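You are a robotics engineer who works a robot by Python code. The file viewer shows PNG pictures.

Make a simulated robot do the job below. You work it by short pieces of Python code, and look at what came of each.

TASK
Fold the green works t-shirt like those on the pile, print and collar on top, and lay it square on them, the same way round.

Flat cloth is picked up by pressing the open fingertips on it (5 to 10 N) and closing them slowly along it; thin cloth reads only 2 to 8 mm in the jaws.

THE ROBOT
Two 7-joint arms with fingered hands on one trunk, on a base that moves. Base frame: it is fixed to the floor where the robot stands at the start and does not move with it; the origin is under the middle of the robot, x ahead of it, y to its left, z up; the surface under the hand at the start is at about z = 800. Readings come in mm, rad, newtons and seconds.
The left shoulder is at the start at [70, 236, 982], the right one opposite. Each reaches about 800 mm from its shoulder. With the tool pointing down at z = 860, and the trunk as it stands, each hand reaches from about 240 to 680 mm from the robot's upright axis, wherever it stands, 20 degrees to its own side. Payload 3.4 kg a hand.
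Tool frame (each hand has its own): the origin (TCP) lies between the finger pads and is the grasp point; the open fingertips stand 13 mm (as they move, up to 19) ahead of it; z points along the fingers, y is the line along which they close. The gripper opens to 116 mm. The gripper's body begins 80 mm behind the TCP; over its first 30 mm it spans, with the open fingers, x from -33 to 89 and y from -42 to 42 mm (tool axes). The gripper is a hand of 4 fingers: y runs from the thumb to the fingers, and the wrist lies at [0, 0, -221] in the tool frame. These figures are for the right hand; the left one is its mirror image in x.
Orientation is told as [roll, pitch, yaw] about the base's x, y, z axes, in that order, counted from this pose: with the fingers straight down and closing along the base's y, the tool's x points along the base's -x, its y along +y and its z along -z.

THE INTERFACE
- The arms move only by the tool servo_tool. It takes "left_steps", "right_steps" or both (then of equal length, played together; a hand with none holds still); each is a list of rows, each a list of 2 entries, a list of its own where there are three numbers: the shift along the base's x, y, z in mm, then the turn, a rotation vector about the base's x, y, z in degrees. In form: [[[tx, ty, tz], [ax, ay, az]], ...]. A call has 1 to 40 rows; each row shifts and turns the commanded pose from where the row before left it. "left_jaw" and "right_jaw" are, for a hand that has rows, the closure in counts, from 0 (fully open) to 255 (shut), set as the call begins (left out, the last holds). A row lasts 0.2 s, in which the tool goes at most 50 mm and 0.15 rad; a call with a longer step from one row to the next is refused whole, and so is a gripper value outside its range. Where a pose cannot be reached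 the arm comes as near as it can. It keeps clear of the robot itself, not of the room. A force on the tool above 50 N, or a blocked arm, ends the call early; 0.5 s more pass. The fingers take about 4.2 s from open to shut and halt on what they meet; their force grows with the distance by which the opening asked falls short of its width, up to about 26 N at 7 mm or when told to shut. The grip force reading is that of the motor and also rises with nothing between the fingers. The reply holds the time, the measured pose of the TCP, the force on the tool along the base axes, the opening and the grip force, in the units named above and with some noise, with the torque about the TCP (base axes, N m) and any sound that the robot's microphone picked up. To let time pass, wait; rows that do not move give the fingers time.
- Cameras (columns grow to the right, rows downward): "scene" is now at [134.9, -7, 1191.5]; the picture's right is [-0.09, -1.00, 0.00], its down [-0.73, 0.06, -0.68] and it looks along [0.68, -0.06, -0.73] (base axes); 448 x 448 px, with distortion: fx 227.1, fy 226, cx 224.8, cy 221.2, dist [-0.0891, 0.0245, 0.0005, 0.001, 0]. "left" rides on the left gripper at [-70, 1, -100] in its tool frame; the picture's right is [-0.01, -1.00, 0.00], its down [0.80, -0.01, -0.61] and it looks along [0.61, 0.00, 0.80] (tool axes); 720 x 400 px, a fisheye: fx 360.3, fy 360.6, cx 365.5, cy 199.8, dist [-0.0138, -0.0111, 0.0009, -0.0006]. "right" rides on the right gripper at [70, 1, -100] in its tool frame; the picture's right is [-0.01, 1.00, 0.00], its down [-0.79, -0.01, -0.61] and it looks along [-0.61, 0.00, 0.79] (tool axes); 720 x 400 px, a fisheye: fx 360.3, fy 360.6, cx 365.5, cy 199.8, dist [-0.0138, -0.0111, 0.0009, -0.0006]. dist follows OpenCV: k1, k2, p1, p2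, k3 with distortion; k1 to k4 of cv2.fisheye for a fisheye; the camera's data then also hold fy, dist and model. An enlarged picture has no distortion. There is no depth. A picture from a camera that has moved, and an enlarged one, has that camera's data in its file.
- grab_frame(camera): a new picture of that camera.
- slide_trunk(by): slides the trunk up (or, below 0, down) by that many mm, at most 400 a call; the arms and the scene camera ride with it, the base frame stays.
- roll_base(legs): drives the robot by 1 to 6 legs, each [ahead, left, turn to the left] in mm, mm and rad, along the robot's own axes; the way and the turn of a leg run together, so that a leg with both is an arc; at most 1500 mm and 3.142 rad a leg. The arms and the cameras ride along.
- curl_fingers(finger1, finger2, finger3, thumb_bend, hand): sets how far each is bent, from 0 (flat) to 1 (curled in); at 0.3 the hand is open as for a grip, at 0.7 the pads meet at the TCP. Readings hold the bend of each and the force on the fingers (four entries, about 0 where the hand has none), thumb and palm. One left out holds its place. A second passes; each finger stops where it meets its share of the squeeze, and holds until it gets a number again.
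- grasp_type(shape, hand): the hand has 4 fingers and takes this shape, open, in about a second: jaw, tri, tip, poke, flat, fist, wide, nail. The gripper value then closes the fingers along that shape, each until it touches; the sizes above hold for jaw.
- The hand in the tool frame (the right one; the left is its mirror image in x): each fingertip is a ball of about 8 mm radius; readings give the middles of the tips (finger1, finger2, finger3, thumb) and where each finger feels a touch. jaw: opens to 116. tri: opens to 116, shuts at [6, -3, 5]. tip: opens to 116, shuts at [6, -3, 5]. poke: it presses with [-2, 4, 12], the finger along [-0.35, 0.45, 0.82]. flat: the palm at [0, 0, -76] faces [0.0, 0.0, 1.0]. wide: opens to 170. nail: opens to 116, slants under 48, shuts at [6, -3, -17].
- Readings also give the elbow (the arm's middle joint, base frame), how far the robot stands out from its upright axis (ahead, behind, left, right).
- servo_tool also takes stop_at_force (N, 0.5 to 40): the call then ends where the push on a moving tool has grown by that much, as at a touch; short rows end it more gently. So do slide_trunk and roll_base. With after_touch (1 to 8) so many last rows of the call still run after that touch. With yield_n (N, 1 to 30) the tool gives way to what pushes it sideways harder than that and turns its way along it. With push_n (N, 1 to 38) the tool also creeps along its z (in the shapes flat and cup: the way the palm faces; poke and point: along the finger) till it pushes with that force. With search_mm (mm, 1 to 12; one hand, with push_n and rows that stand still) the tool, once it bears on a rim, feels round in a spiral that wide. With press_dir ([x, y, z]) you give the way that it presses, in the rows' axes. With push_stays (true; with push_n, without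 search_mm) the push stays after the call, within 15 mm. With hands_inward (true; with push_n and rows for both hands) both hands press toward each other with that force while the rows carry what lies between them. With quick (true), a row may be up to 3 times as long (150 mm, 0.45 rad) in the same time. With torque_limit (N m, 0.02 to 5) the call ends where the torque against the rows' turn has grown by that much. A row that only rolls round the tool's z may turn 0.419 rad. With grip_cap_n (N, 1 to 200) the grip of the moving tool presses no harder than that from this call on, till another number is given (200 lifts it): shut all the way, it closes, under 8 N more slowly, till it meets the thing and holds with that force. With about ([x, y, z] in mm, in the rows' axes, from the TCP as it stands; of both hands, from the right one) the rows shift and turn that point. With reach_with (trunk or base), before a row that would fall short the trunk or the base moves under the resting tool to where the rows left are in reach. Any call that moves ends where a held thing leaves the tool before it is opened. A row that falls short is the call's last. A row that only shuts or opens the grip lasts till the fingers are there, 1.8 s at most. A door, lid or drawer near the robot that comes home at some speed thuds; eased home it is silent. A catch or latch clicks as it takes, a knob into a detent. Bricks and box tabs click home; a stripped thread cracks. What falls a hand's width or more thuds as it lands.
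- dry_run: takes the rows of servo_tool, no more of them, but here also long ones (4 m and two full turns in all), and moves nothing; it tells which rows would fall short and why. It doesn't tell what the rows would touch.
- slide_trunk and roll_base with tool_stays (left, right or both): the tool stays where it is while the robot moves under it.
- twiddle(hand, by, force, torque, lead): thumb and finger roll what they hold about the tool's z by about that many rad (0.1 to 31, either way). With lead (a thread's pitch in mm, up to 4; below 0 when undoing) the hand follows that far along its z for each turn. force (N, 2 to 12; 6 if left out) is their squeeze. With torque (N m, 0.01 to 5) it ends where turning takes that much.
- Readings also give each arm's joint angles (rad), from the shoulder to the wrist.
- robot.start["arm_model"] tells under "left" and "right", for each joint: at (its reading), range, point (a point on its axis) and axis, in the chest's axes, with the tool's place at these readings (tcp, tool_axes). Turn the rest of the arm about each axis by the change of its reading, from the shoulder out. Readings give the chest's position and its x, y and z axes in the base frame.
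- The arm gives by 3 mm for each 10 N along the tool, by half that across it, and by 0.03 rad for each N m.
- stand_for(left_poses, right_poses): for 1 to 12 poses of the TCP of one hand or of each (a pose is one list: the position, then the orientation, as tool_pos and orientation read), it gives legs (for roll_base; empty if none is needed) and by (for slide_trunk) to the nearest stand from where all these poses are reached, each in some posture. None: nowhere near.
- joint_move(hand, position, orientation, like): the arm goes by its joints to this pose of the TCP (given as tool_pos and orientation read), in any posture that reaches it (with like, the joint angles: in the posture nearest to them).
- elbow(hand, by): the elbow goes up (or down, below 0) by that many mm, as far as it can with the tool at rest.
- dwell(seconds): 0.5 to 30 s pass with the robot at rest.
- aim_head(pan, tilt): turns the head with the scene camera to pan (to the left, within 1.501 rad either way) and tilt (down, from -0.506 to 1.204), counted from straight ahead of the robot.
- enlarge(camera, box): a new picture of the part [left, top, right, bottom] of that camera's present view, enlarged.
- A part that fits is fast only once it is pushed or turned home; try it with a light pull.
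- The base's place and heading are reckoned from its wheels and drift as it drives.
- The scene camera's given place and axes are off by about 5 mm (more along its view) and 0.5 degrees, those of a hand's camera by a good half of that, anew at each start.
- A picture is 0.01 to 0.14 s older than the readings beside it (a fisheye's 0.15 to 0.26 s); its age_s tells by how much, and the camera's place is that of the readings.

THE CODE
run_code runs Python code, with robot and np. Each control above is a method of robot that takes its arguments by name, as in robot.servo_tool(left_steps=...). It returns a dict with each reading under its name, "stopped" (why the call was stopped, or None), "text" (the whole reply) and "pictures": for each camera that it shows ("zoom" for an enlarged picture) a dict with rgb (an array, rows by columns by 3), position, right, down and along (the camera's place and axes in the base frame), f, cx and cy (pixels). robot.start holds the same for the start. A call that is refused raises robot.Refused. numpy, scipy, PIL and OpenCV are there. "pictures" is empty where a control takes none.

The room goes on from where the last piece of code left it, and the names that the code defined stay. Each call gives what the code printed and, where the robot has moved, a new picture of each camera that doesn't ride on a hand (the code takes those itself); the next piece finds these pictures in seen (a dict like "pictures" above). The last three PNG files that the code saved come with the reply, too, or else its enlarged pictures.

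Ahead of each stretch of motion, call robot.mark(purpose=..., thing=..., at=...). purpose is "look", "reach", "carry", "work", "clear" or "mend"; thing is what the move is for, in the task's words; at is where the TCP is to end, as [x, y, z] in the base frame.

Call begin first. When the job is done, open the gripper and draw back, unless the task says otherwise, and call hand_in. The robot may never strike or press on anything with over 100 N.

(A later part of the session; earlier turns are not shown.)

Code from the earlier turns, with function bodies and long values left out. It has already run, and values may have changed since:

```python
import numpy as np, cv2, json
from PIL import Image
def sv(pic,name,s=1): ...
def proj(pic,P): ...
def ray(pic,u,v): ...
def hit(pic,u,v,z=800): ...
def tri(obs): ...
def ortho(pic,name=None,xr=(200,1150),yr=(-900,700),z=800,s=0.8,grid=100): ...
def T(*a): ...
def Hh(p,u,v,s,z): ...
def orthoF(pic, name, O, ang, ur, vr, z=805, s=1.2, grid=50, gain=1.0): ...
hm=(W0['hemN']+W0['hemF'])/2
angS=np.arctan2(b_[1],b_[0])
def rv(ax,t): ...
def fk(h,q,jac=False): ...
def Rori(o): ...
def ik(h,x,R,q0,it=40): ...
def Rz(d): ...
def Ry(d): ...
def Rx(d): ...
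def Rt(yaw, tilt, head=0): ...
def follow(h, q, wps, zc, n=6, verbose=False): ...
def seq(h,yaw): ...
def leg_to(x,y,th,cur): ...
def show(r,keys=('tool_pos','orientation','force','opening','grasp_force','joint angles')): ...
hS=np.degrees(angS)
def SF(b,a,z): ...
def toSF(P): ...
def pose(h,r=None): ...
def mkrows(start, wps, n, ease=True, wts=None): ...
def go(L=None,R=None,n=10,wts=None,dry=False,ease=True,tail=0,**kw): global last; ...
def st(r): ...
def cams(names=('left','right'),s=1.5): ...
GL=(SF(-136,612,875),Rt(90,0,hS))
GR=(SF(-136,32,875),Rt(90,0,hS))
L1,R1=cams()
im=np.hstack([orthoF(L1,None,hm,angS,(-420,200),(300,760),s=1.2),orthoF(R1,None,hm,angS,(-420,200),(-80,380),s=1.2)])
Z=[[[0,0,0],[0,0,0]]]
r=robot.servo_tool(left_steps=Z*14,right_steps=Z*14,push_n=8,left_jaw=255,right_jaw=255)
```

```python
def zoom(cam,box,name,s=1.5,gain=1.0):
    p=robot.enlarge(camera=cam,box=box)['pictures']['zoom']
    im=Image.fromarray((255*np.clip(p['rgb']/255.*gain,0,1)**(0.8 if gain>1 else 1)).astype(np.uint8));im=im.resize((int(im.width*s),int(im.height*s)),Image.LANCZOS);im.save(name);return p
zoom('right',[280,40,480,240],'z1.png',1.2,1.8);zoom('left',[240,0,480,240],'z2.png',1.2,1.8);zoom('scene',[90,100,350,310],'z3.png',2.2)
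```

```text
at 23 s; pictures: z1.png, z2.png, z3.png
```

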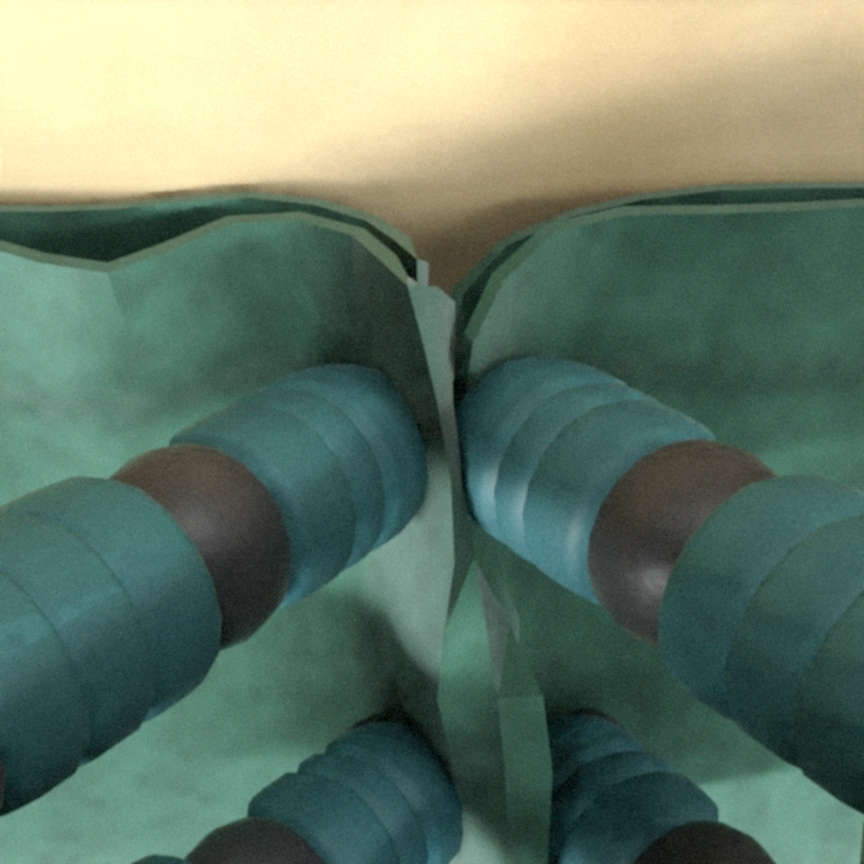

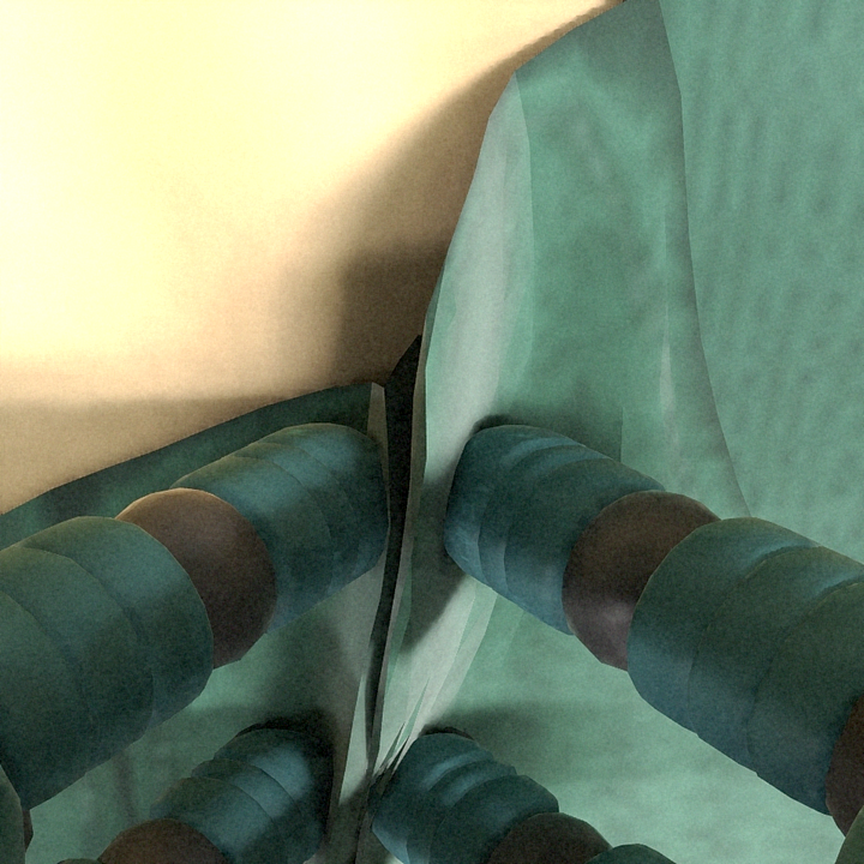

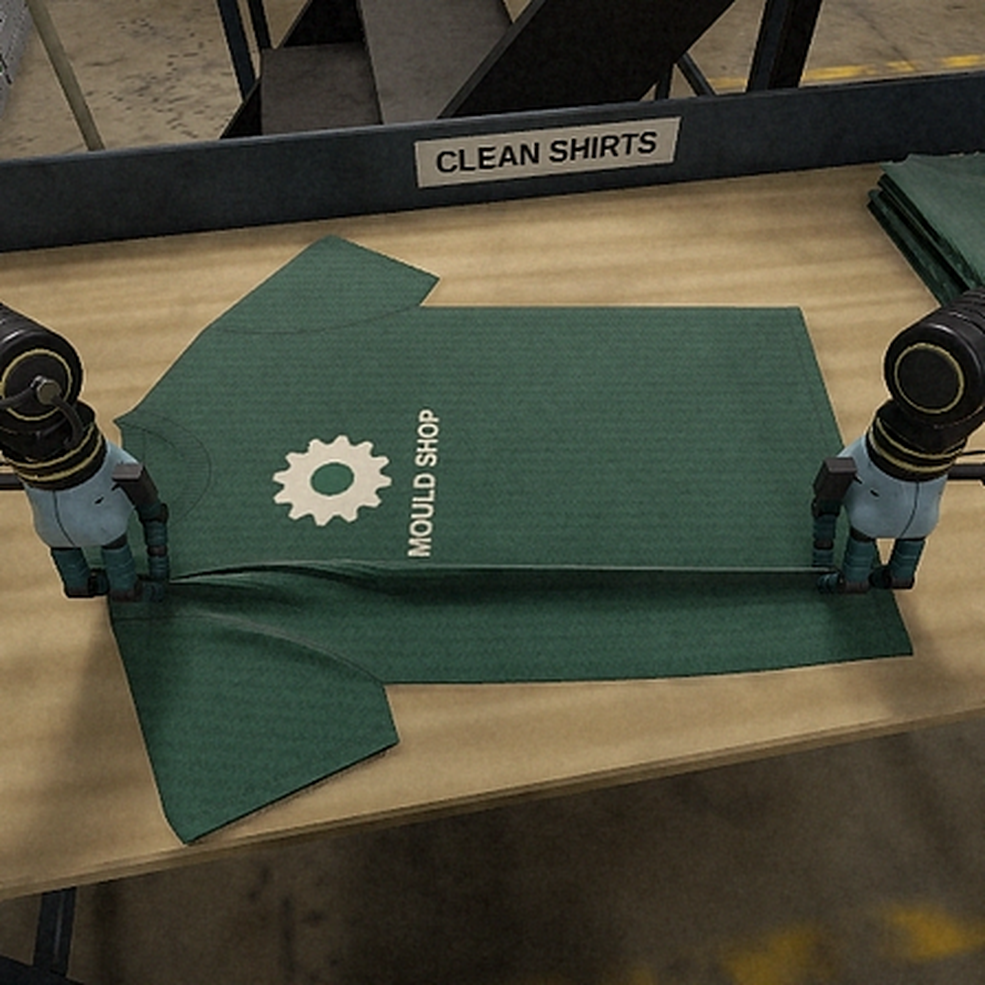

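```python
robot.mark(purpose='work',thing='green works t-shirt, fold the near side under',at=list(SF(50,616,1075)))
def both(b,z,tilt,aL=616.5,aR=24.5): return (SF(b,aL,z),Rt(90,tilt,hS)),(SF(b,aR,z),Rt(90,tilt,hS))
w=[both(-133,840,0),both(-70,930,10)]
r=go([x[0] for x in w],[x[1] for x in w],n=10)
L3,R3=cams();zoom('scene',[70,70,370,330],'z3.png',2.2)
```

```text
t 25.5 stopped None base [91.2, 203.2, -0.454] chestz 1169.9
  left SF [-69.1 616.7 926.4] ori [-0.171, 0.005, 1.129] F(b,a,z) [-0.  -1.1 -0.3] open 5.9 grip 26.3 q [ 1.84  0.88 -2.04  1.45 -1.45  1.19  0.55]
  right SF [-69.6  24.6 927. ] ori [-0.173, -0.007, 1.131] F(b,a,z) [-0.3  0.8 -1. ] open 0.7 grip 26.2 q [ 1.82  0.82 -2.01  1.44  1.69 -1.19 -2.57]
at 26 s; pictures: scene, left.png, right.png, z3.png
```

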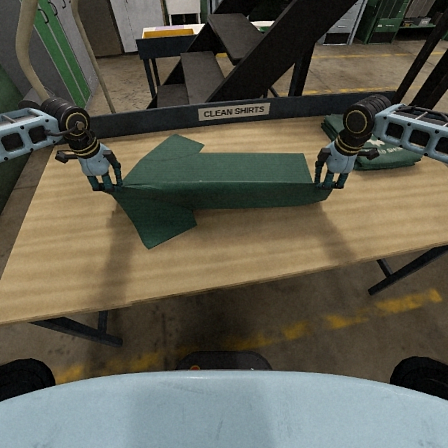

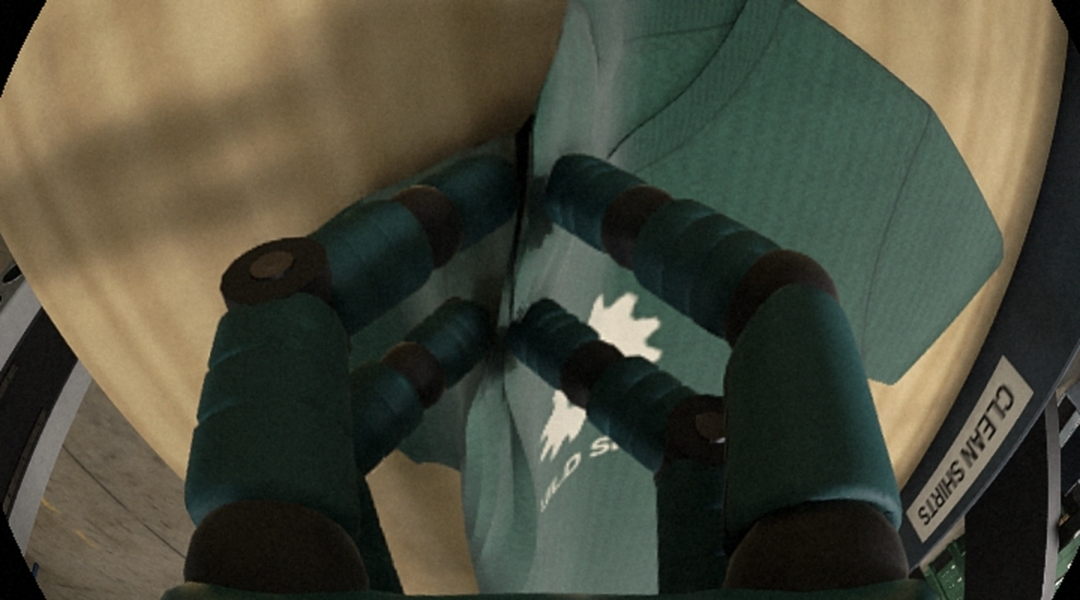

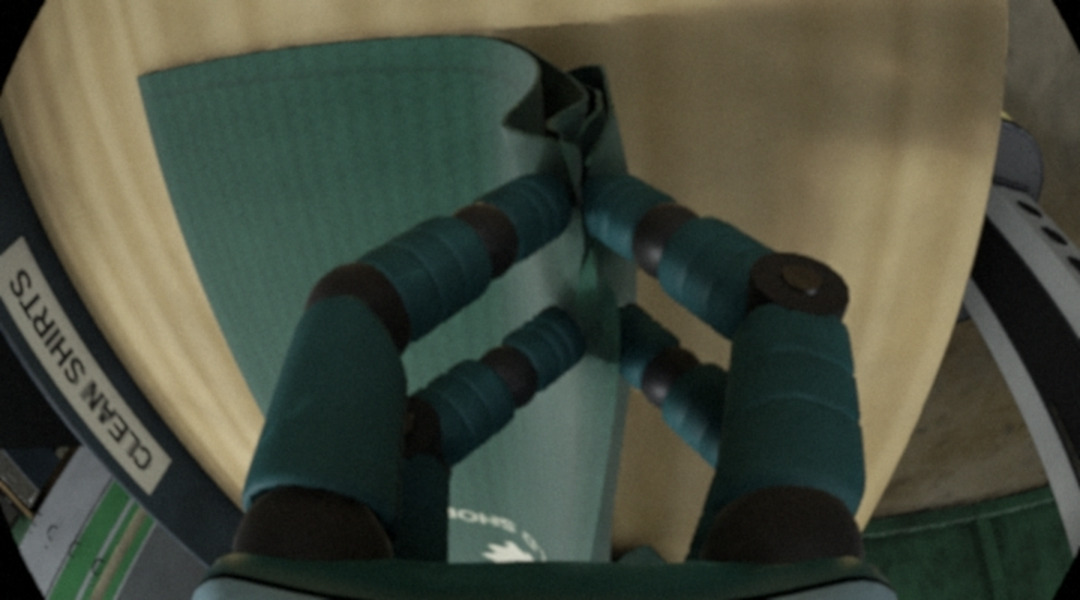

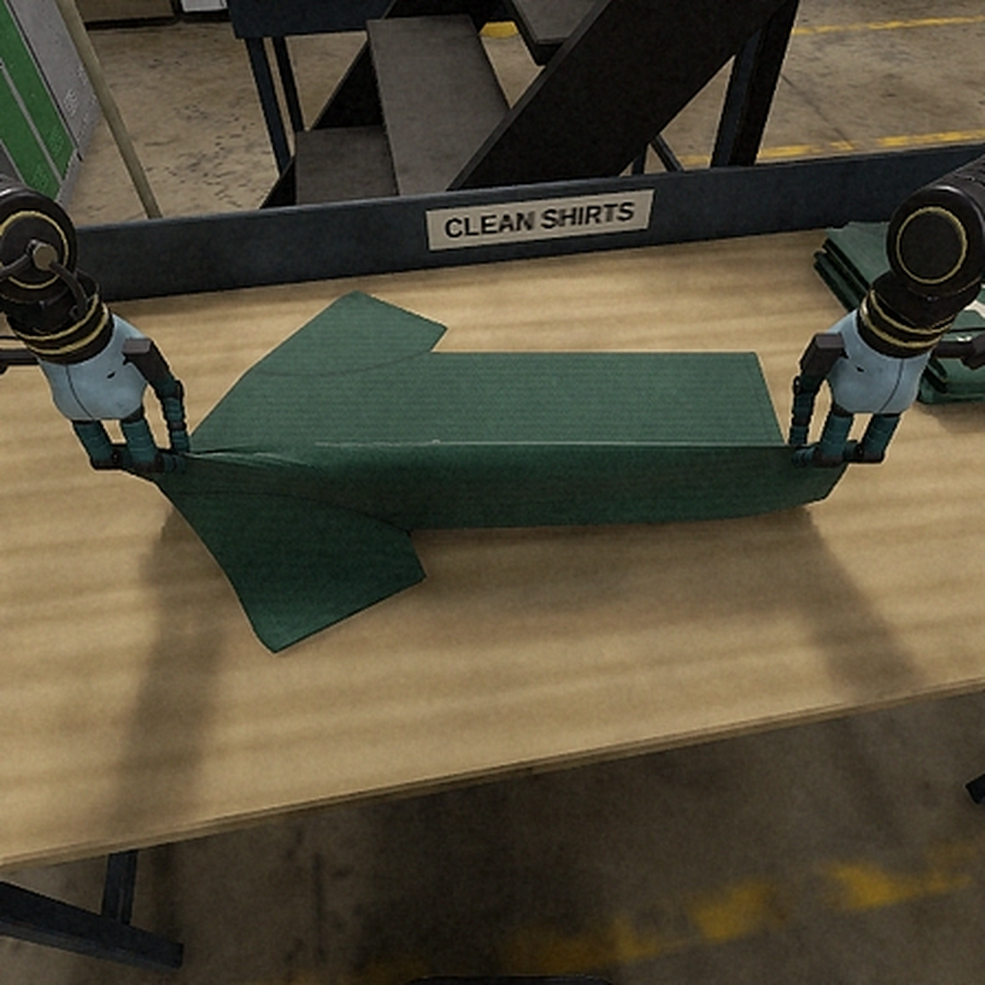

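```python
w=[both(40,1068,25,617.5,23.5)]
r=go([x[0] for x in w],[x[1] for x in w],n=10)
L3,R3=cams();zoom('scene',[70,40,370,300],'z3.png',2.2)
```

```text
t 28.4 stopped None base [91.2, 203.2, -0.454] chestz 1169.6
  left SF [  39.7  617.7 1068.2] ori [-0.442, -0.007, 1.131] F(b,a,z) [ 0.3 -1.3 -0.2] open 5.7 grip 25.7 q [ 1.95  0.65 -1.93  1.04 -1.42  1.21  0.38]
  right SF [  40.5   23.5 1067.8] ori [-0.438, -0.002, 1.126] F(b,a,z) [-0.   0.1 -1.2] open 0.4 grip 26.1 q [ 1.92  0.6  -1.88  1.    1.71 -1.22 -2.76]
at 29 s; pictures: scene, left.png, right.png, z3.png
```

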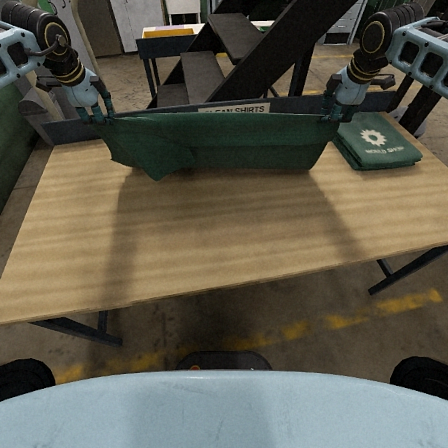

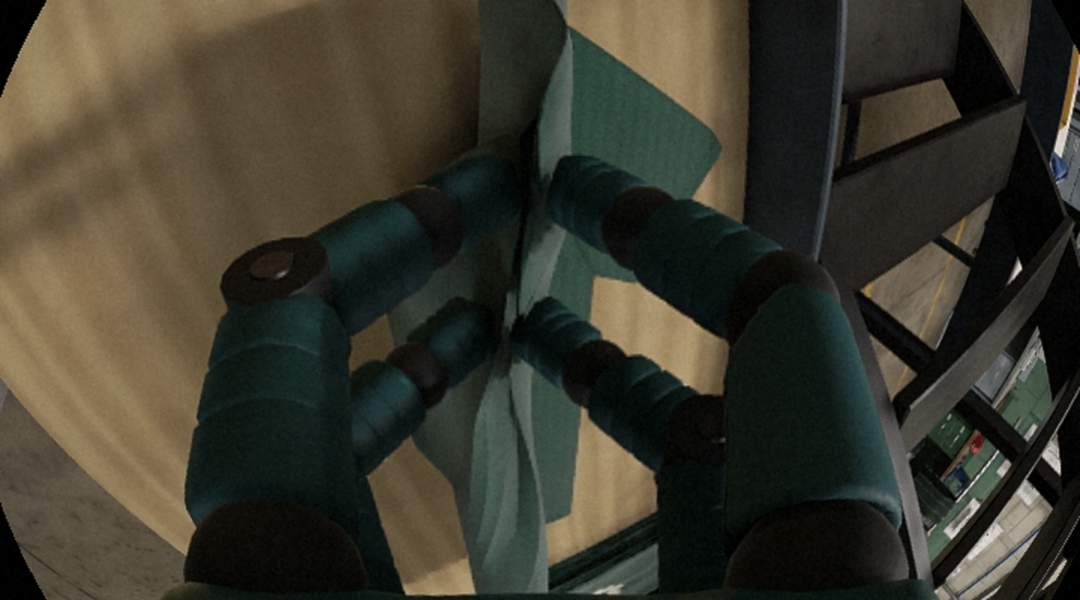

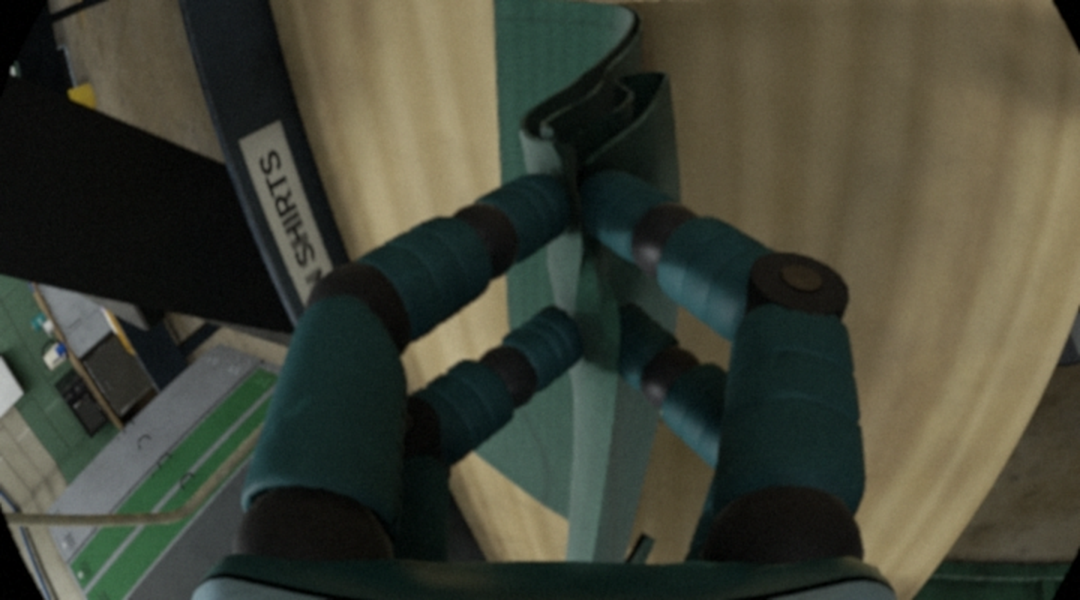

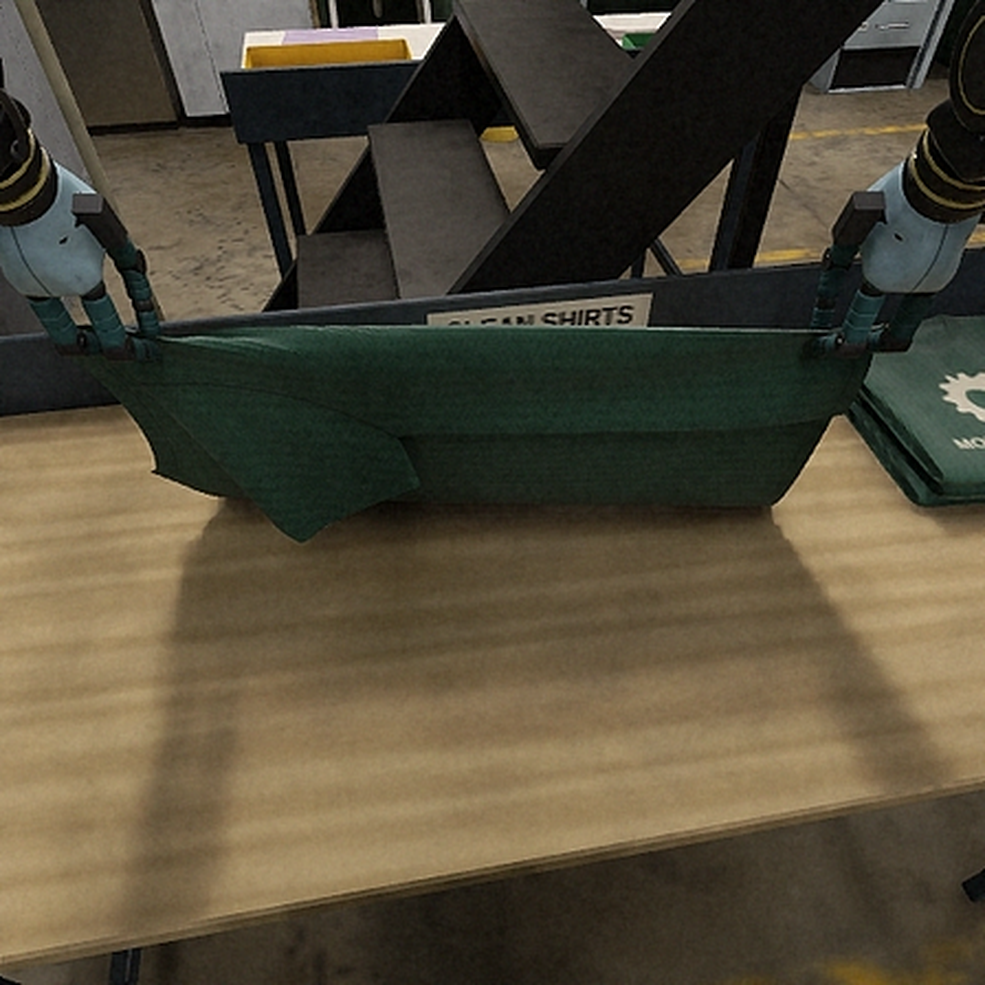

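```python
Z3=zoom('scene',[70,40,370,300],'z3.png',2.2);
zl=zoom('left',[200,130,400,330],'z1.png',1.2,1.8)
for z in (802,815,830,845): print(z,toSF(Hh(Z3,303,541,2.2,z)),toSF(Hh(L3,385,318,1.5,z)))
print('cuff',toSF(T((Z3,419,489,2.2),(L3,414,437,1.5))[0]),T((Z3,419,489,2.2),(L3,414,437,1.5))[1])
print('hem corner flap',toSF(T((Z3,846,413,2.2),(R3,667,74,1.5))[0]),T((Z3,846,413,2.2),(R3,667,74,1.5))[1])
print('body bottom',toSF(Hh(Z3,775,506,2.2,810)),toSF(Hh(R3,636,15,1.5,815)),'far edge',toSF(Hh(R3,497,20,1.5,803)),'far tip',toSF(Hh(L3,720,147,1.5,803)))
```

```text
802 [ 65.33 547.72 802.  ] [ 20.41 416.67 802.  ]
815 [ 51.94 542.33 815.  ] [ 19.55 426.49 815.  ]
830 [ 36.49 536.12 830.  ] [ 18.55 437.82 830.  ]
845 [ 21.04 529.9  845.  ] [ 17.56 449.15 845.  ]
cuff [ 13.83 398.56 918.26] [1.8 1.8]
hem corner flap [ 37.84  -3.33 983.51] [2.4 2.4]
body bottom [110.17  -6.71 810.  ] [ 96.35  -3.28 815.  ] far edge [205.04   7.73 803.  ] far tip [346.45 516.07 803.  ]
at 29 s; pictures: z3.png, z1.png
```

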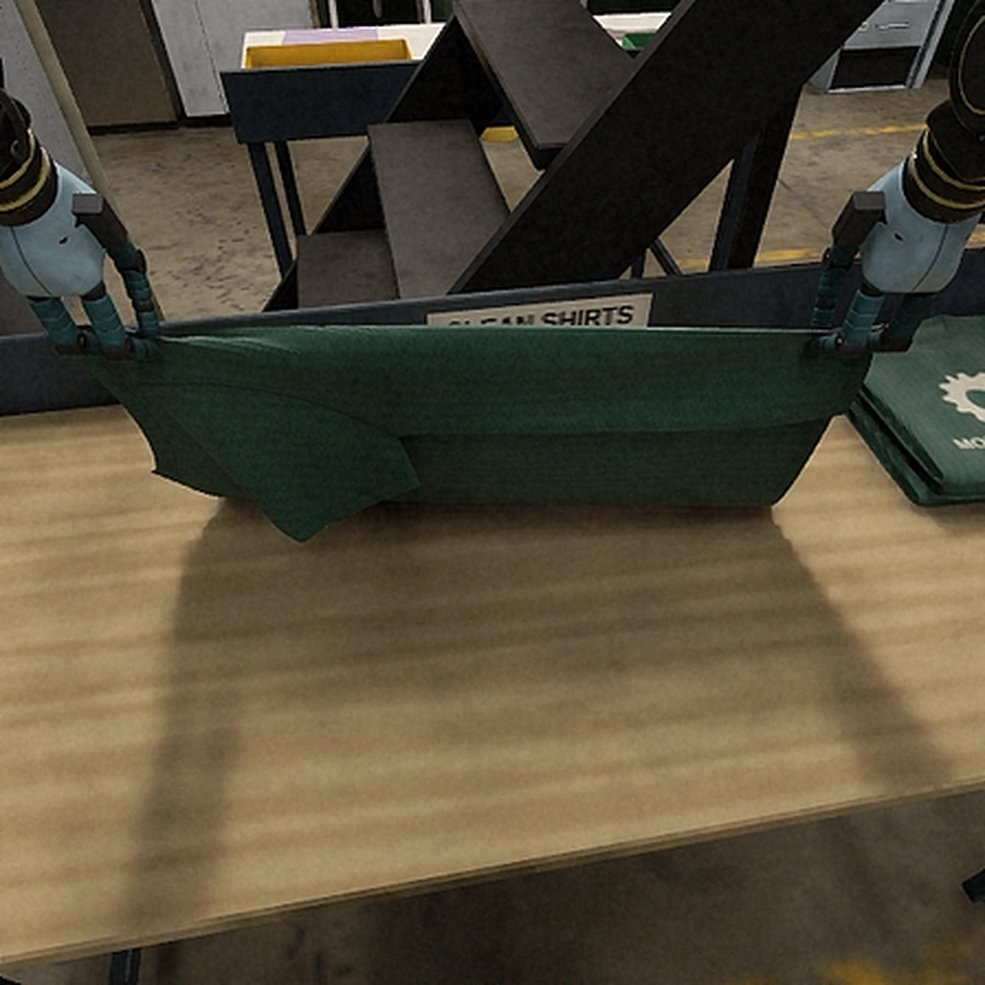

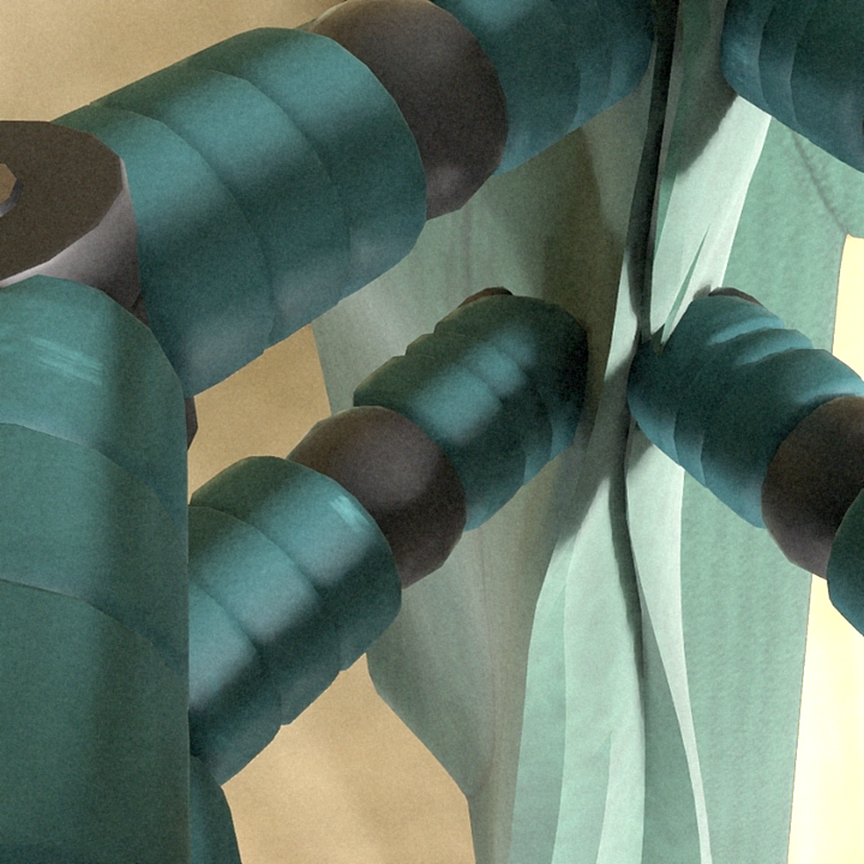

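```python
robot.mark(purpose='work',thing='green works t-shirt, lay the near side under',at=list(SF(-198,617,826)))
w=[both(35,1034,26,617.5,23.5),both(-25,1006,28,617.5,23.5),both(-95,935,31,617.5,23.5)]
r=go([x[0] for x in w],[x[1] for x in w],n=13)
L3,R3=cams();Z3=zoom('scene',[70,70,370,330],'z3.png',2.2)
```

```text
t 32.6 stopped None base [91.2, 203.2, -0.454] chestz 1170.3
  left SF [-95.  617.4 934.4] ori [-0.538, 0.003, 1.124] F(b,a,z) [ 1.1 -1.1  0.2] open 5.7 grip 26.3 q [ 1.95  1.18 -2.15  1.95 -1.96  0.93  0.92]
  right SF [-95.8  23.8 934.9] ori [-0.536, 0.005, 1.119] F(b,a,z) [-0.5 -0.6 -0.2] open 0.4 grip 26.1 q [ 1.93  1.1  -2.13  1.94  1.18 -0.95 -2.16]
at 33 s; pictures: scene, left.png, right.png, z3.png
```

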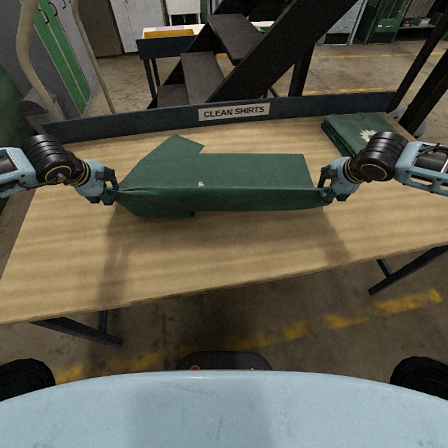

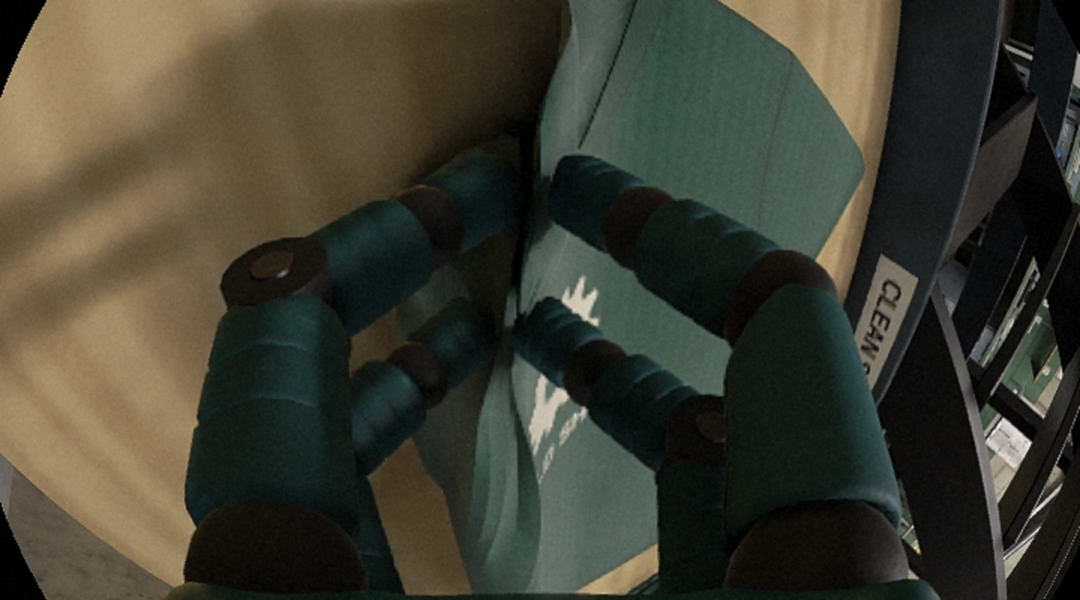

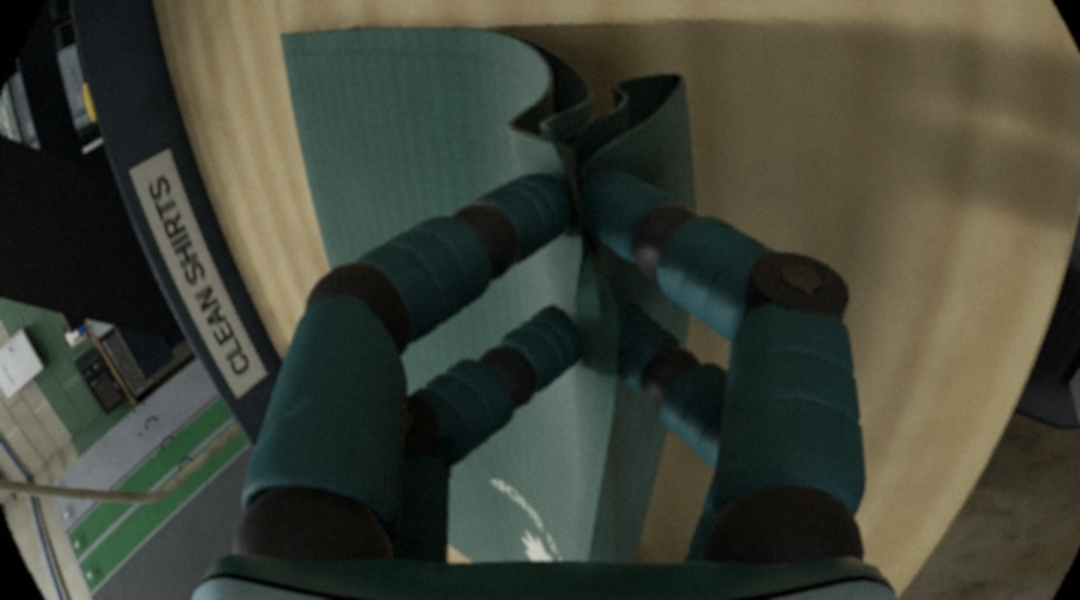

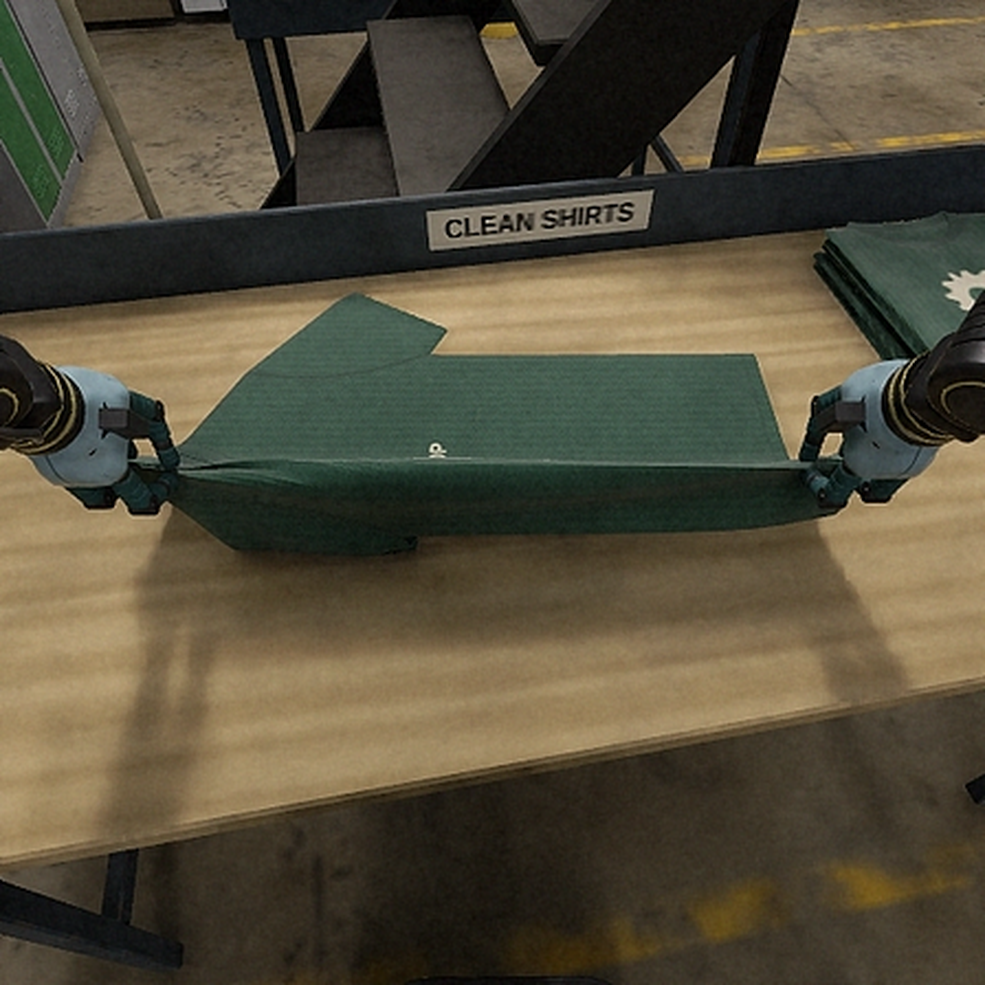

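```python
w=[both(-108,898,32,617.5,23.5),both(-150,868,33,617.5,23.5),both(-202,829,35,617,24)]
r=go([x[0] for x in w],[x[1] for x in w],n=11)
L3,R3=cams();Z3=zoom('scene',[70,90,370,350],'z3.png',2.2)
```

```text
t 35.8 stopped None base [91.2, 203.2, -0.454] chestz 1169.7
  left SF [-202.9  616.6  829.7] ori [-0.611, 0.003, 1.127] F(b,a,z) [ 1.2 -0.3  0.7] open 5.5 grip 26.1 q [ 1.61  1.44 -2.21  2.26 -2.65  0.84  1.32]
  right SF [-202.3   23.9  830.1] ori [-0.613, 0.0, 1.128] F(b,a,z) [-0.  -0.4 -0.3] open 0.7 grip 25.7 q [ 1.61  1.35 -2.21  2.26  0.48 -0.87 -1.77]
at 36 s; pictures: scene, left.png, right.png, z3.png
```

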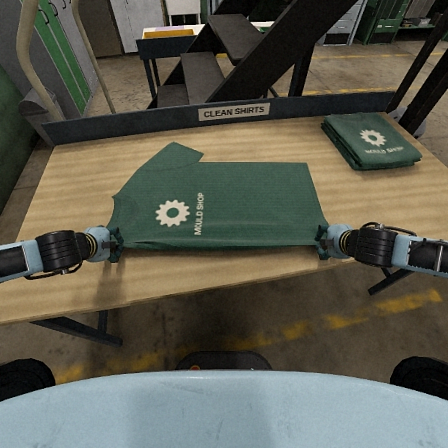

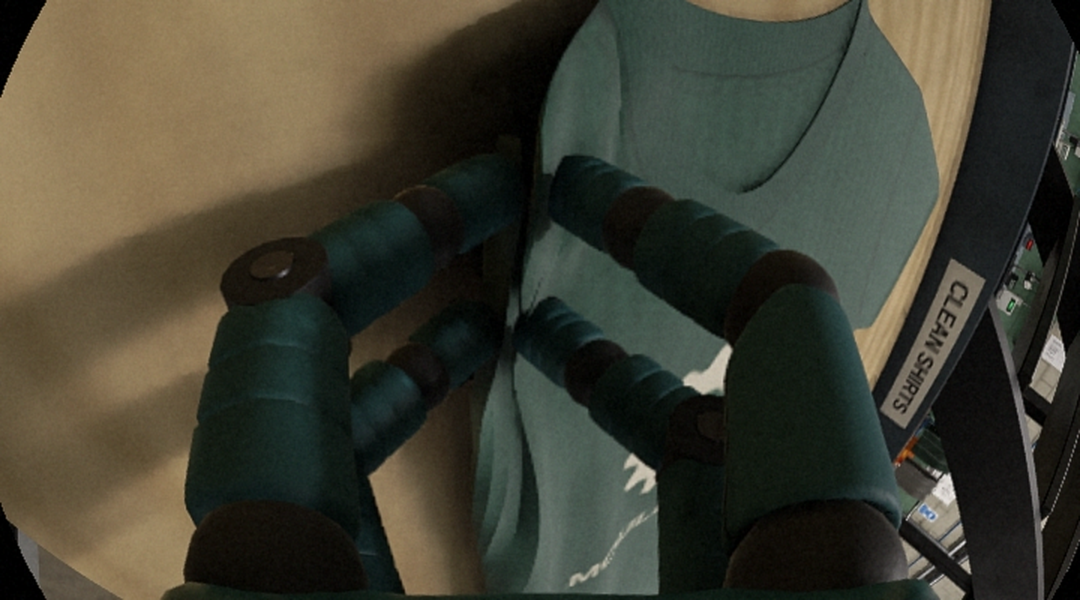

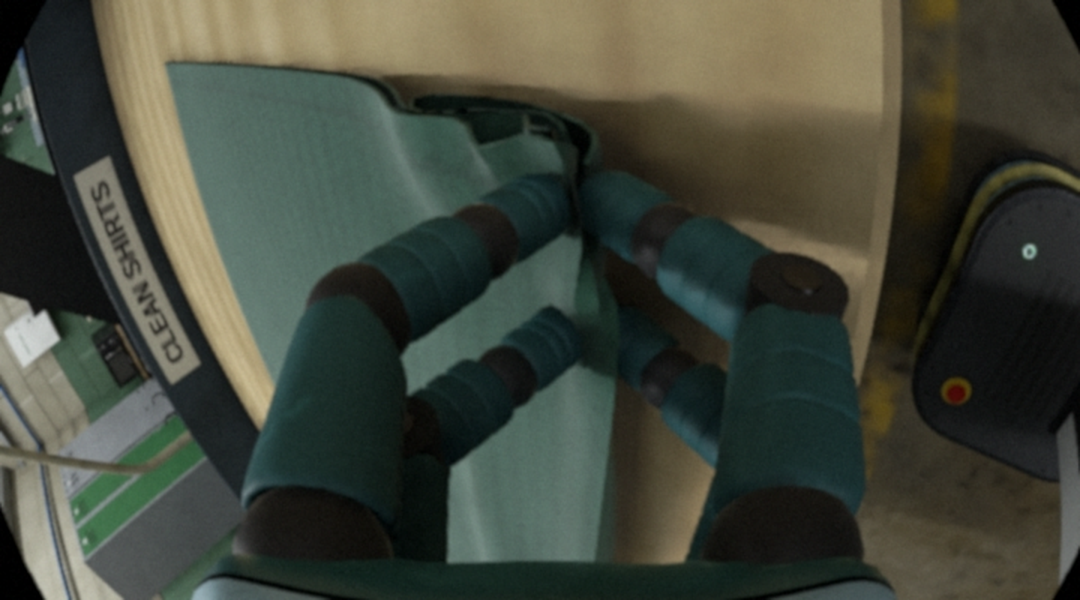

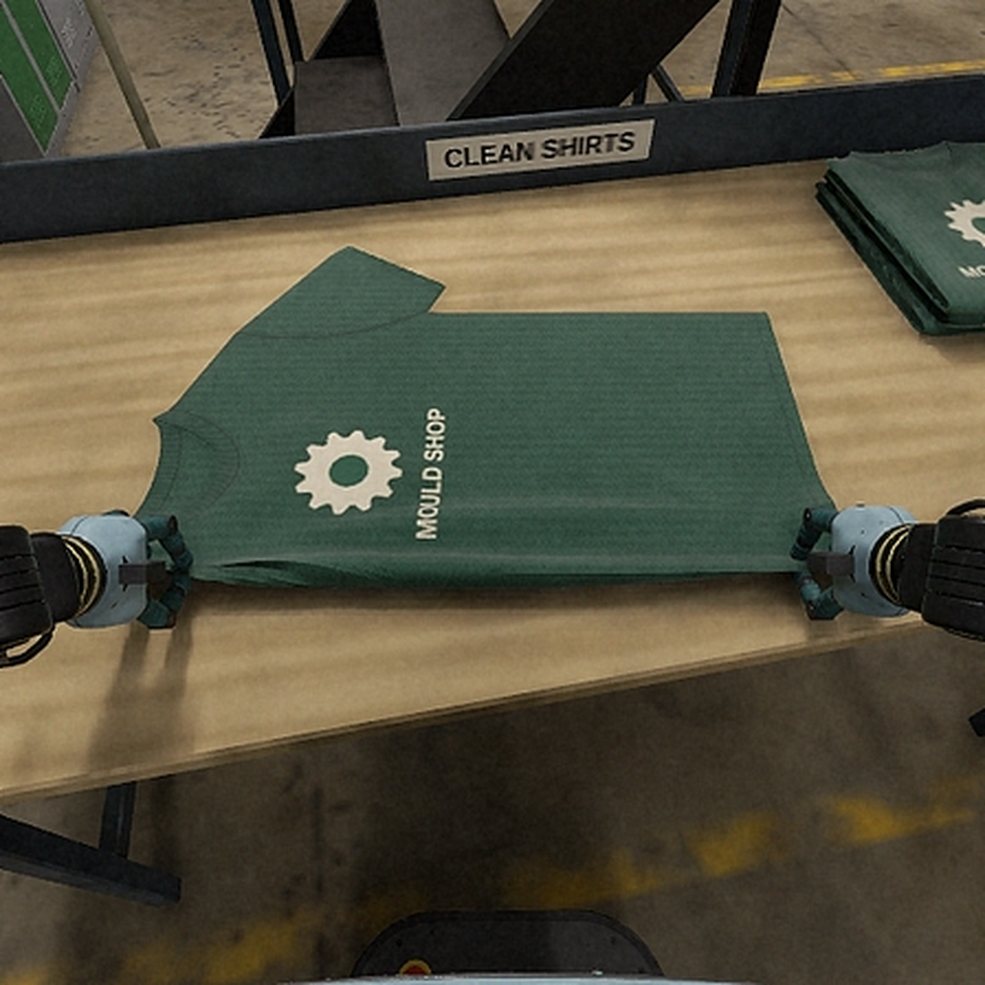

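```python
robot.mark(purpose='clear',thing='green works t-shirt',at=list(SF(-205,617,900)))
w=[both(-203,830,35,617,24),both(-206,835,35,617,24)]
r=go([x[0] for x in w],[x[1] for x in w],n=6,wts=[1,1],left_jaw=175,right_jaw=175)
w=[both(-222,860,28,619,22),both(-200,915,8,619,22)]
r=go([x[0] for x in w],[x[1] for x in w],n=7)
L3,R3=cams();Z3=zoom('scene',[70,90,370,350],'z3.png',2.2)
orthoF(Z3,'o1.png',hm,angS,(-300,380),(-80,760),z=804)
```

```text
t 38.3 stopped None base [91.2, 203.2, -0.454] chestz 1169.7
  left SF [-205.9  617.5  835. ] ori [-0.613, -0.005, 1.126] F(b,a,z) [1.  0.5 0.2] open 36.7 grip 0.1 q [ 1.62  1.45 -2.21  2.29 -2.64  0.86  1.3 ]
  right SF [-205.6   23.3  834.4] ori [-0.614, 0.0, 1.128] F(b,a,z) [-0.7 -1.5 -0.6] open 37.6 grip 0.1 q [ 1.61  1.37 -2.2   2.28  0.49 -0.88 -1.78]
t 40.2 stopped None base [91.2, 203.2, -0.454] chestz 1169.7
  left SF [-200.4  619.4  915.1] ori [-0.141, -0.002, 1.127] F(b,a,z) [ 0.1  0.  -0.2] open 36.5 grip 0.0 q [ 1.83  1.29 -1.97  2.05 -1.68  1.3   0.78]
  right SF [-200.3   22.2  915.8] ori [-0.143, -0.004, 1.124] F(b,a,z) [-0.2 -0.1 -0.2] open 37.4 grip 0.0 q [ 1.85  1.22 -2.    2.04  1.48 -1.28 -2.32]
at 40 s; pictures: scene, right.png, z3.png, o1.png
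```

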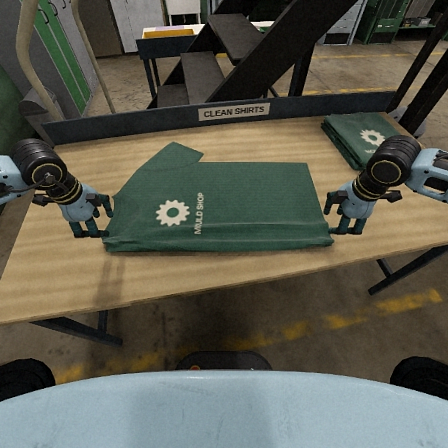

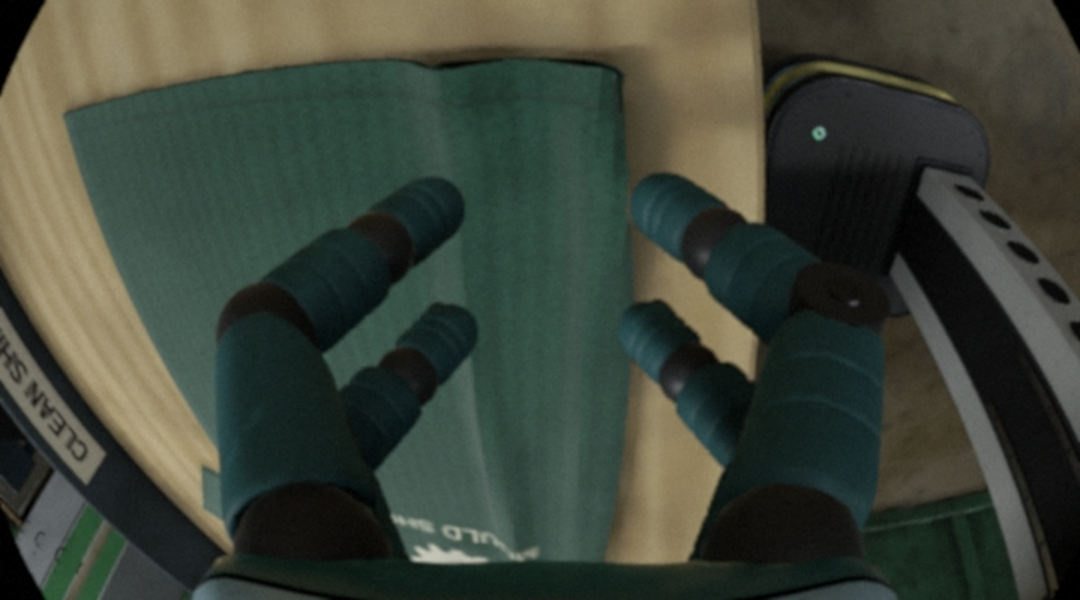

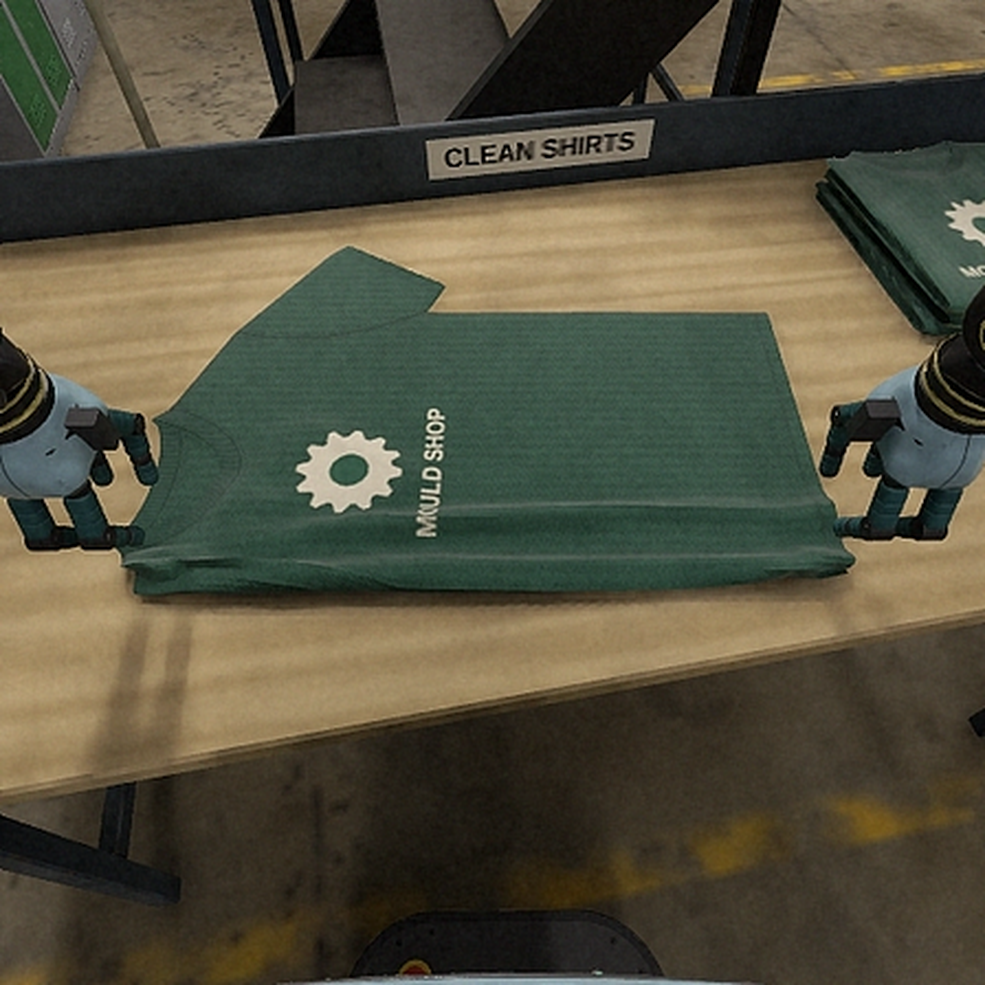

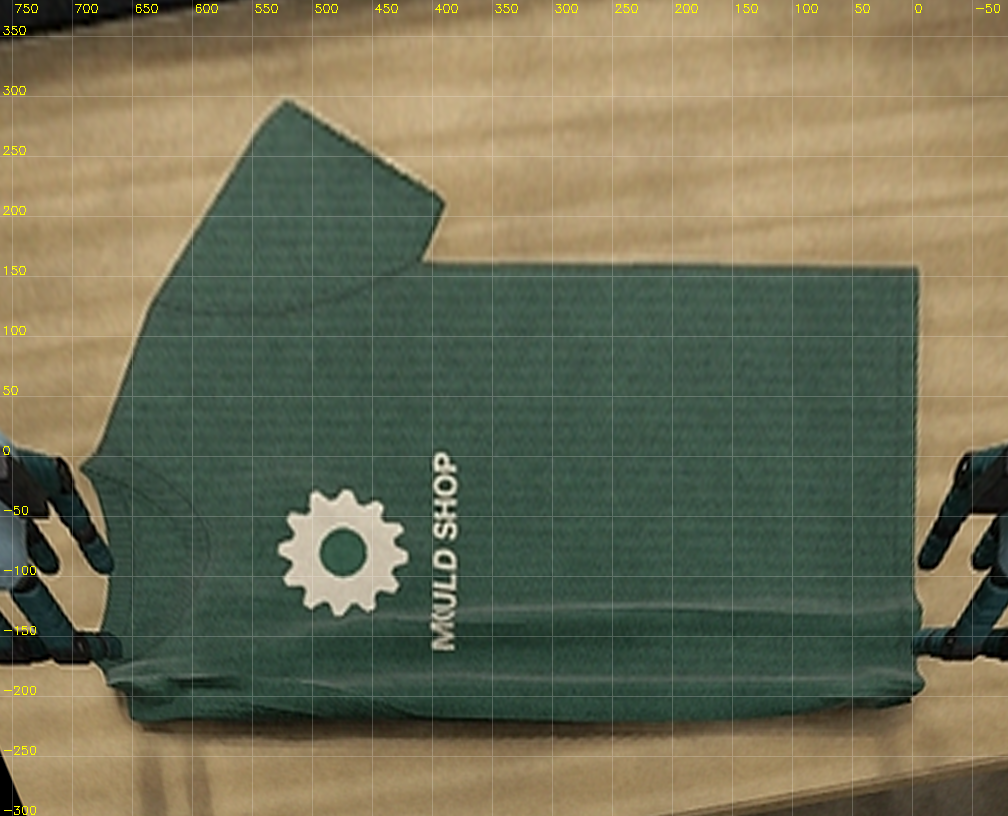

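```python
sv(L3,'z1.png',1.5)
zoom('right',[250,0,450,140],'z2.png',1.2,1.8)
im=np.hstack([orthoF(L3,None,hm,angS,(-300,320),(300,760),z=803,gain=1.5),orthoF(R3,None,hm,angS,(-300,320),(-80,380),z=803,gain=1.5)]);Image.fromarray(im).save('o1.png')
```

```text
at 40 s; pictures: z1.png, z2.png, o1.png
```

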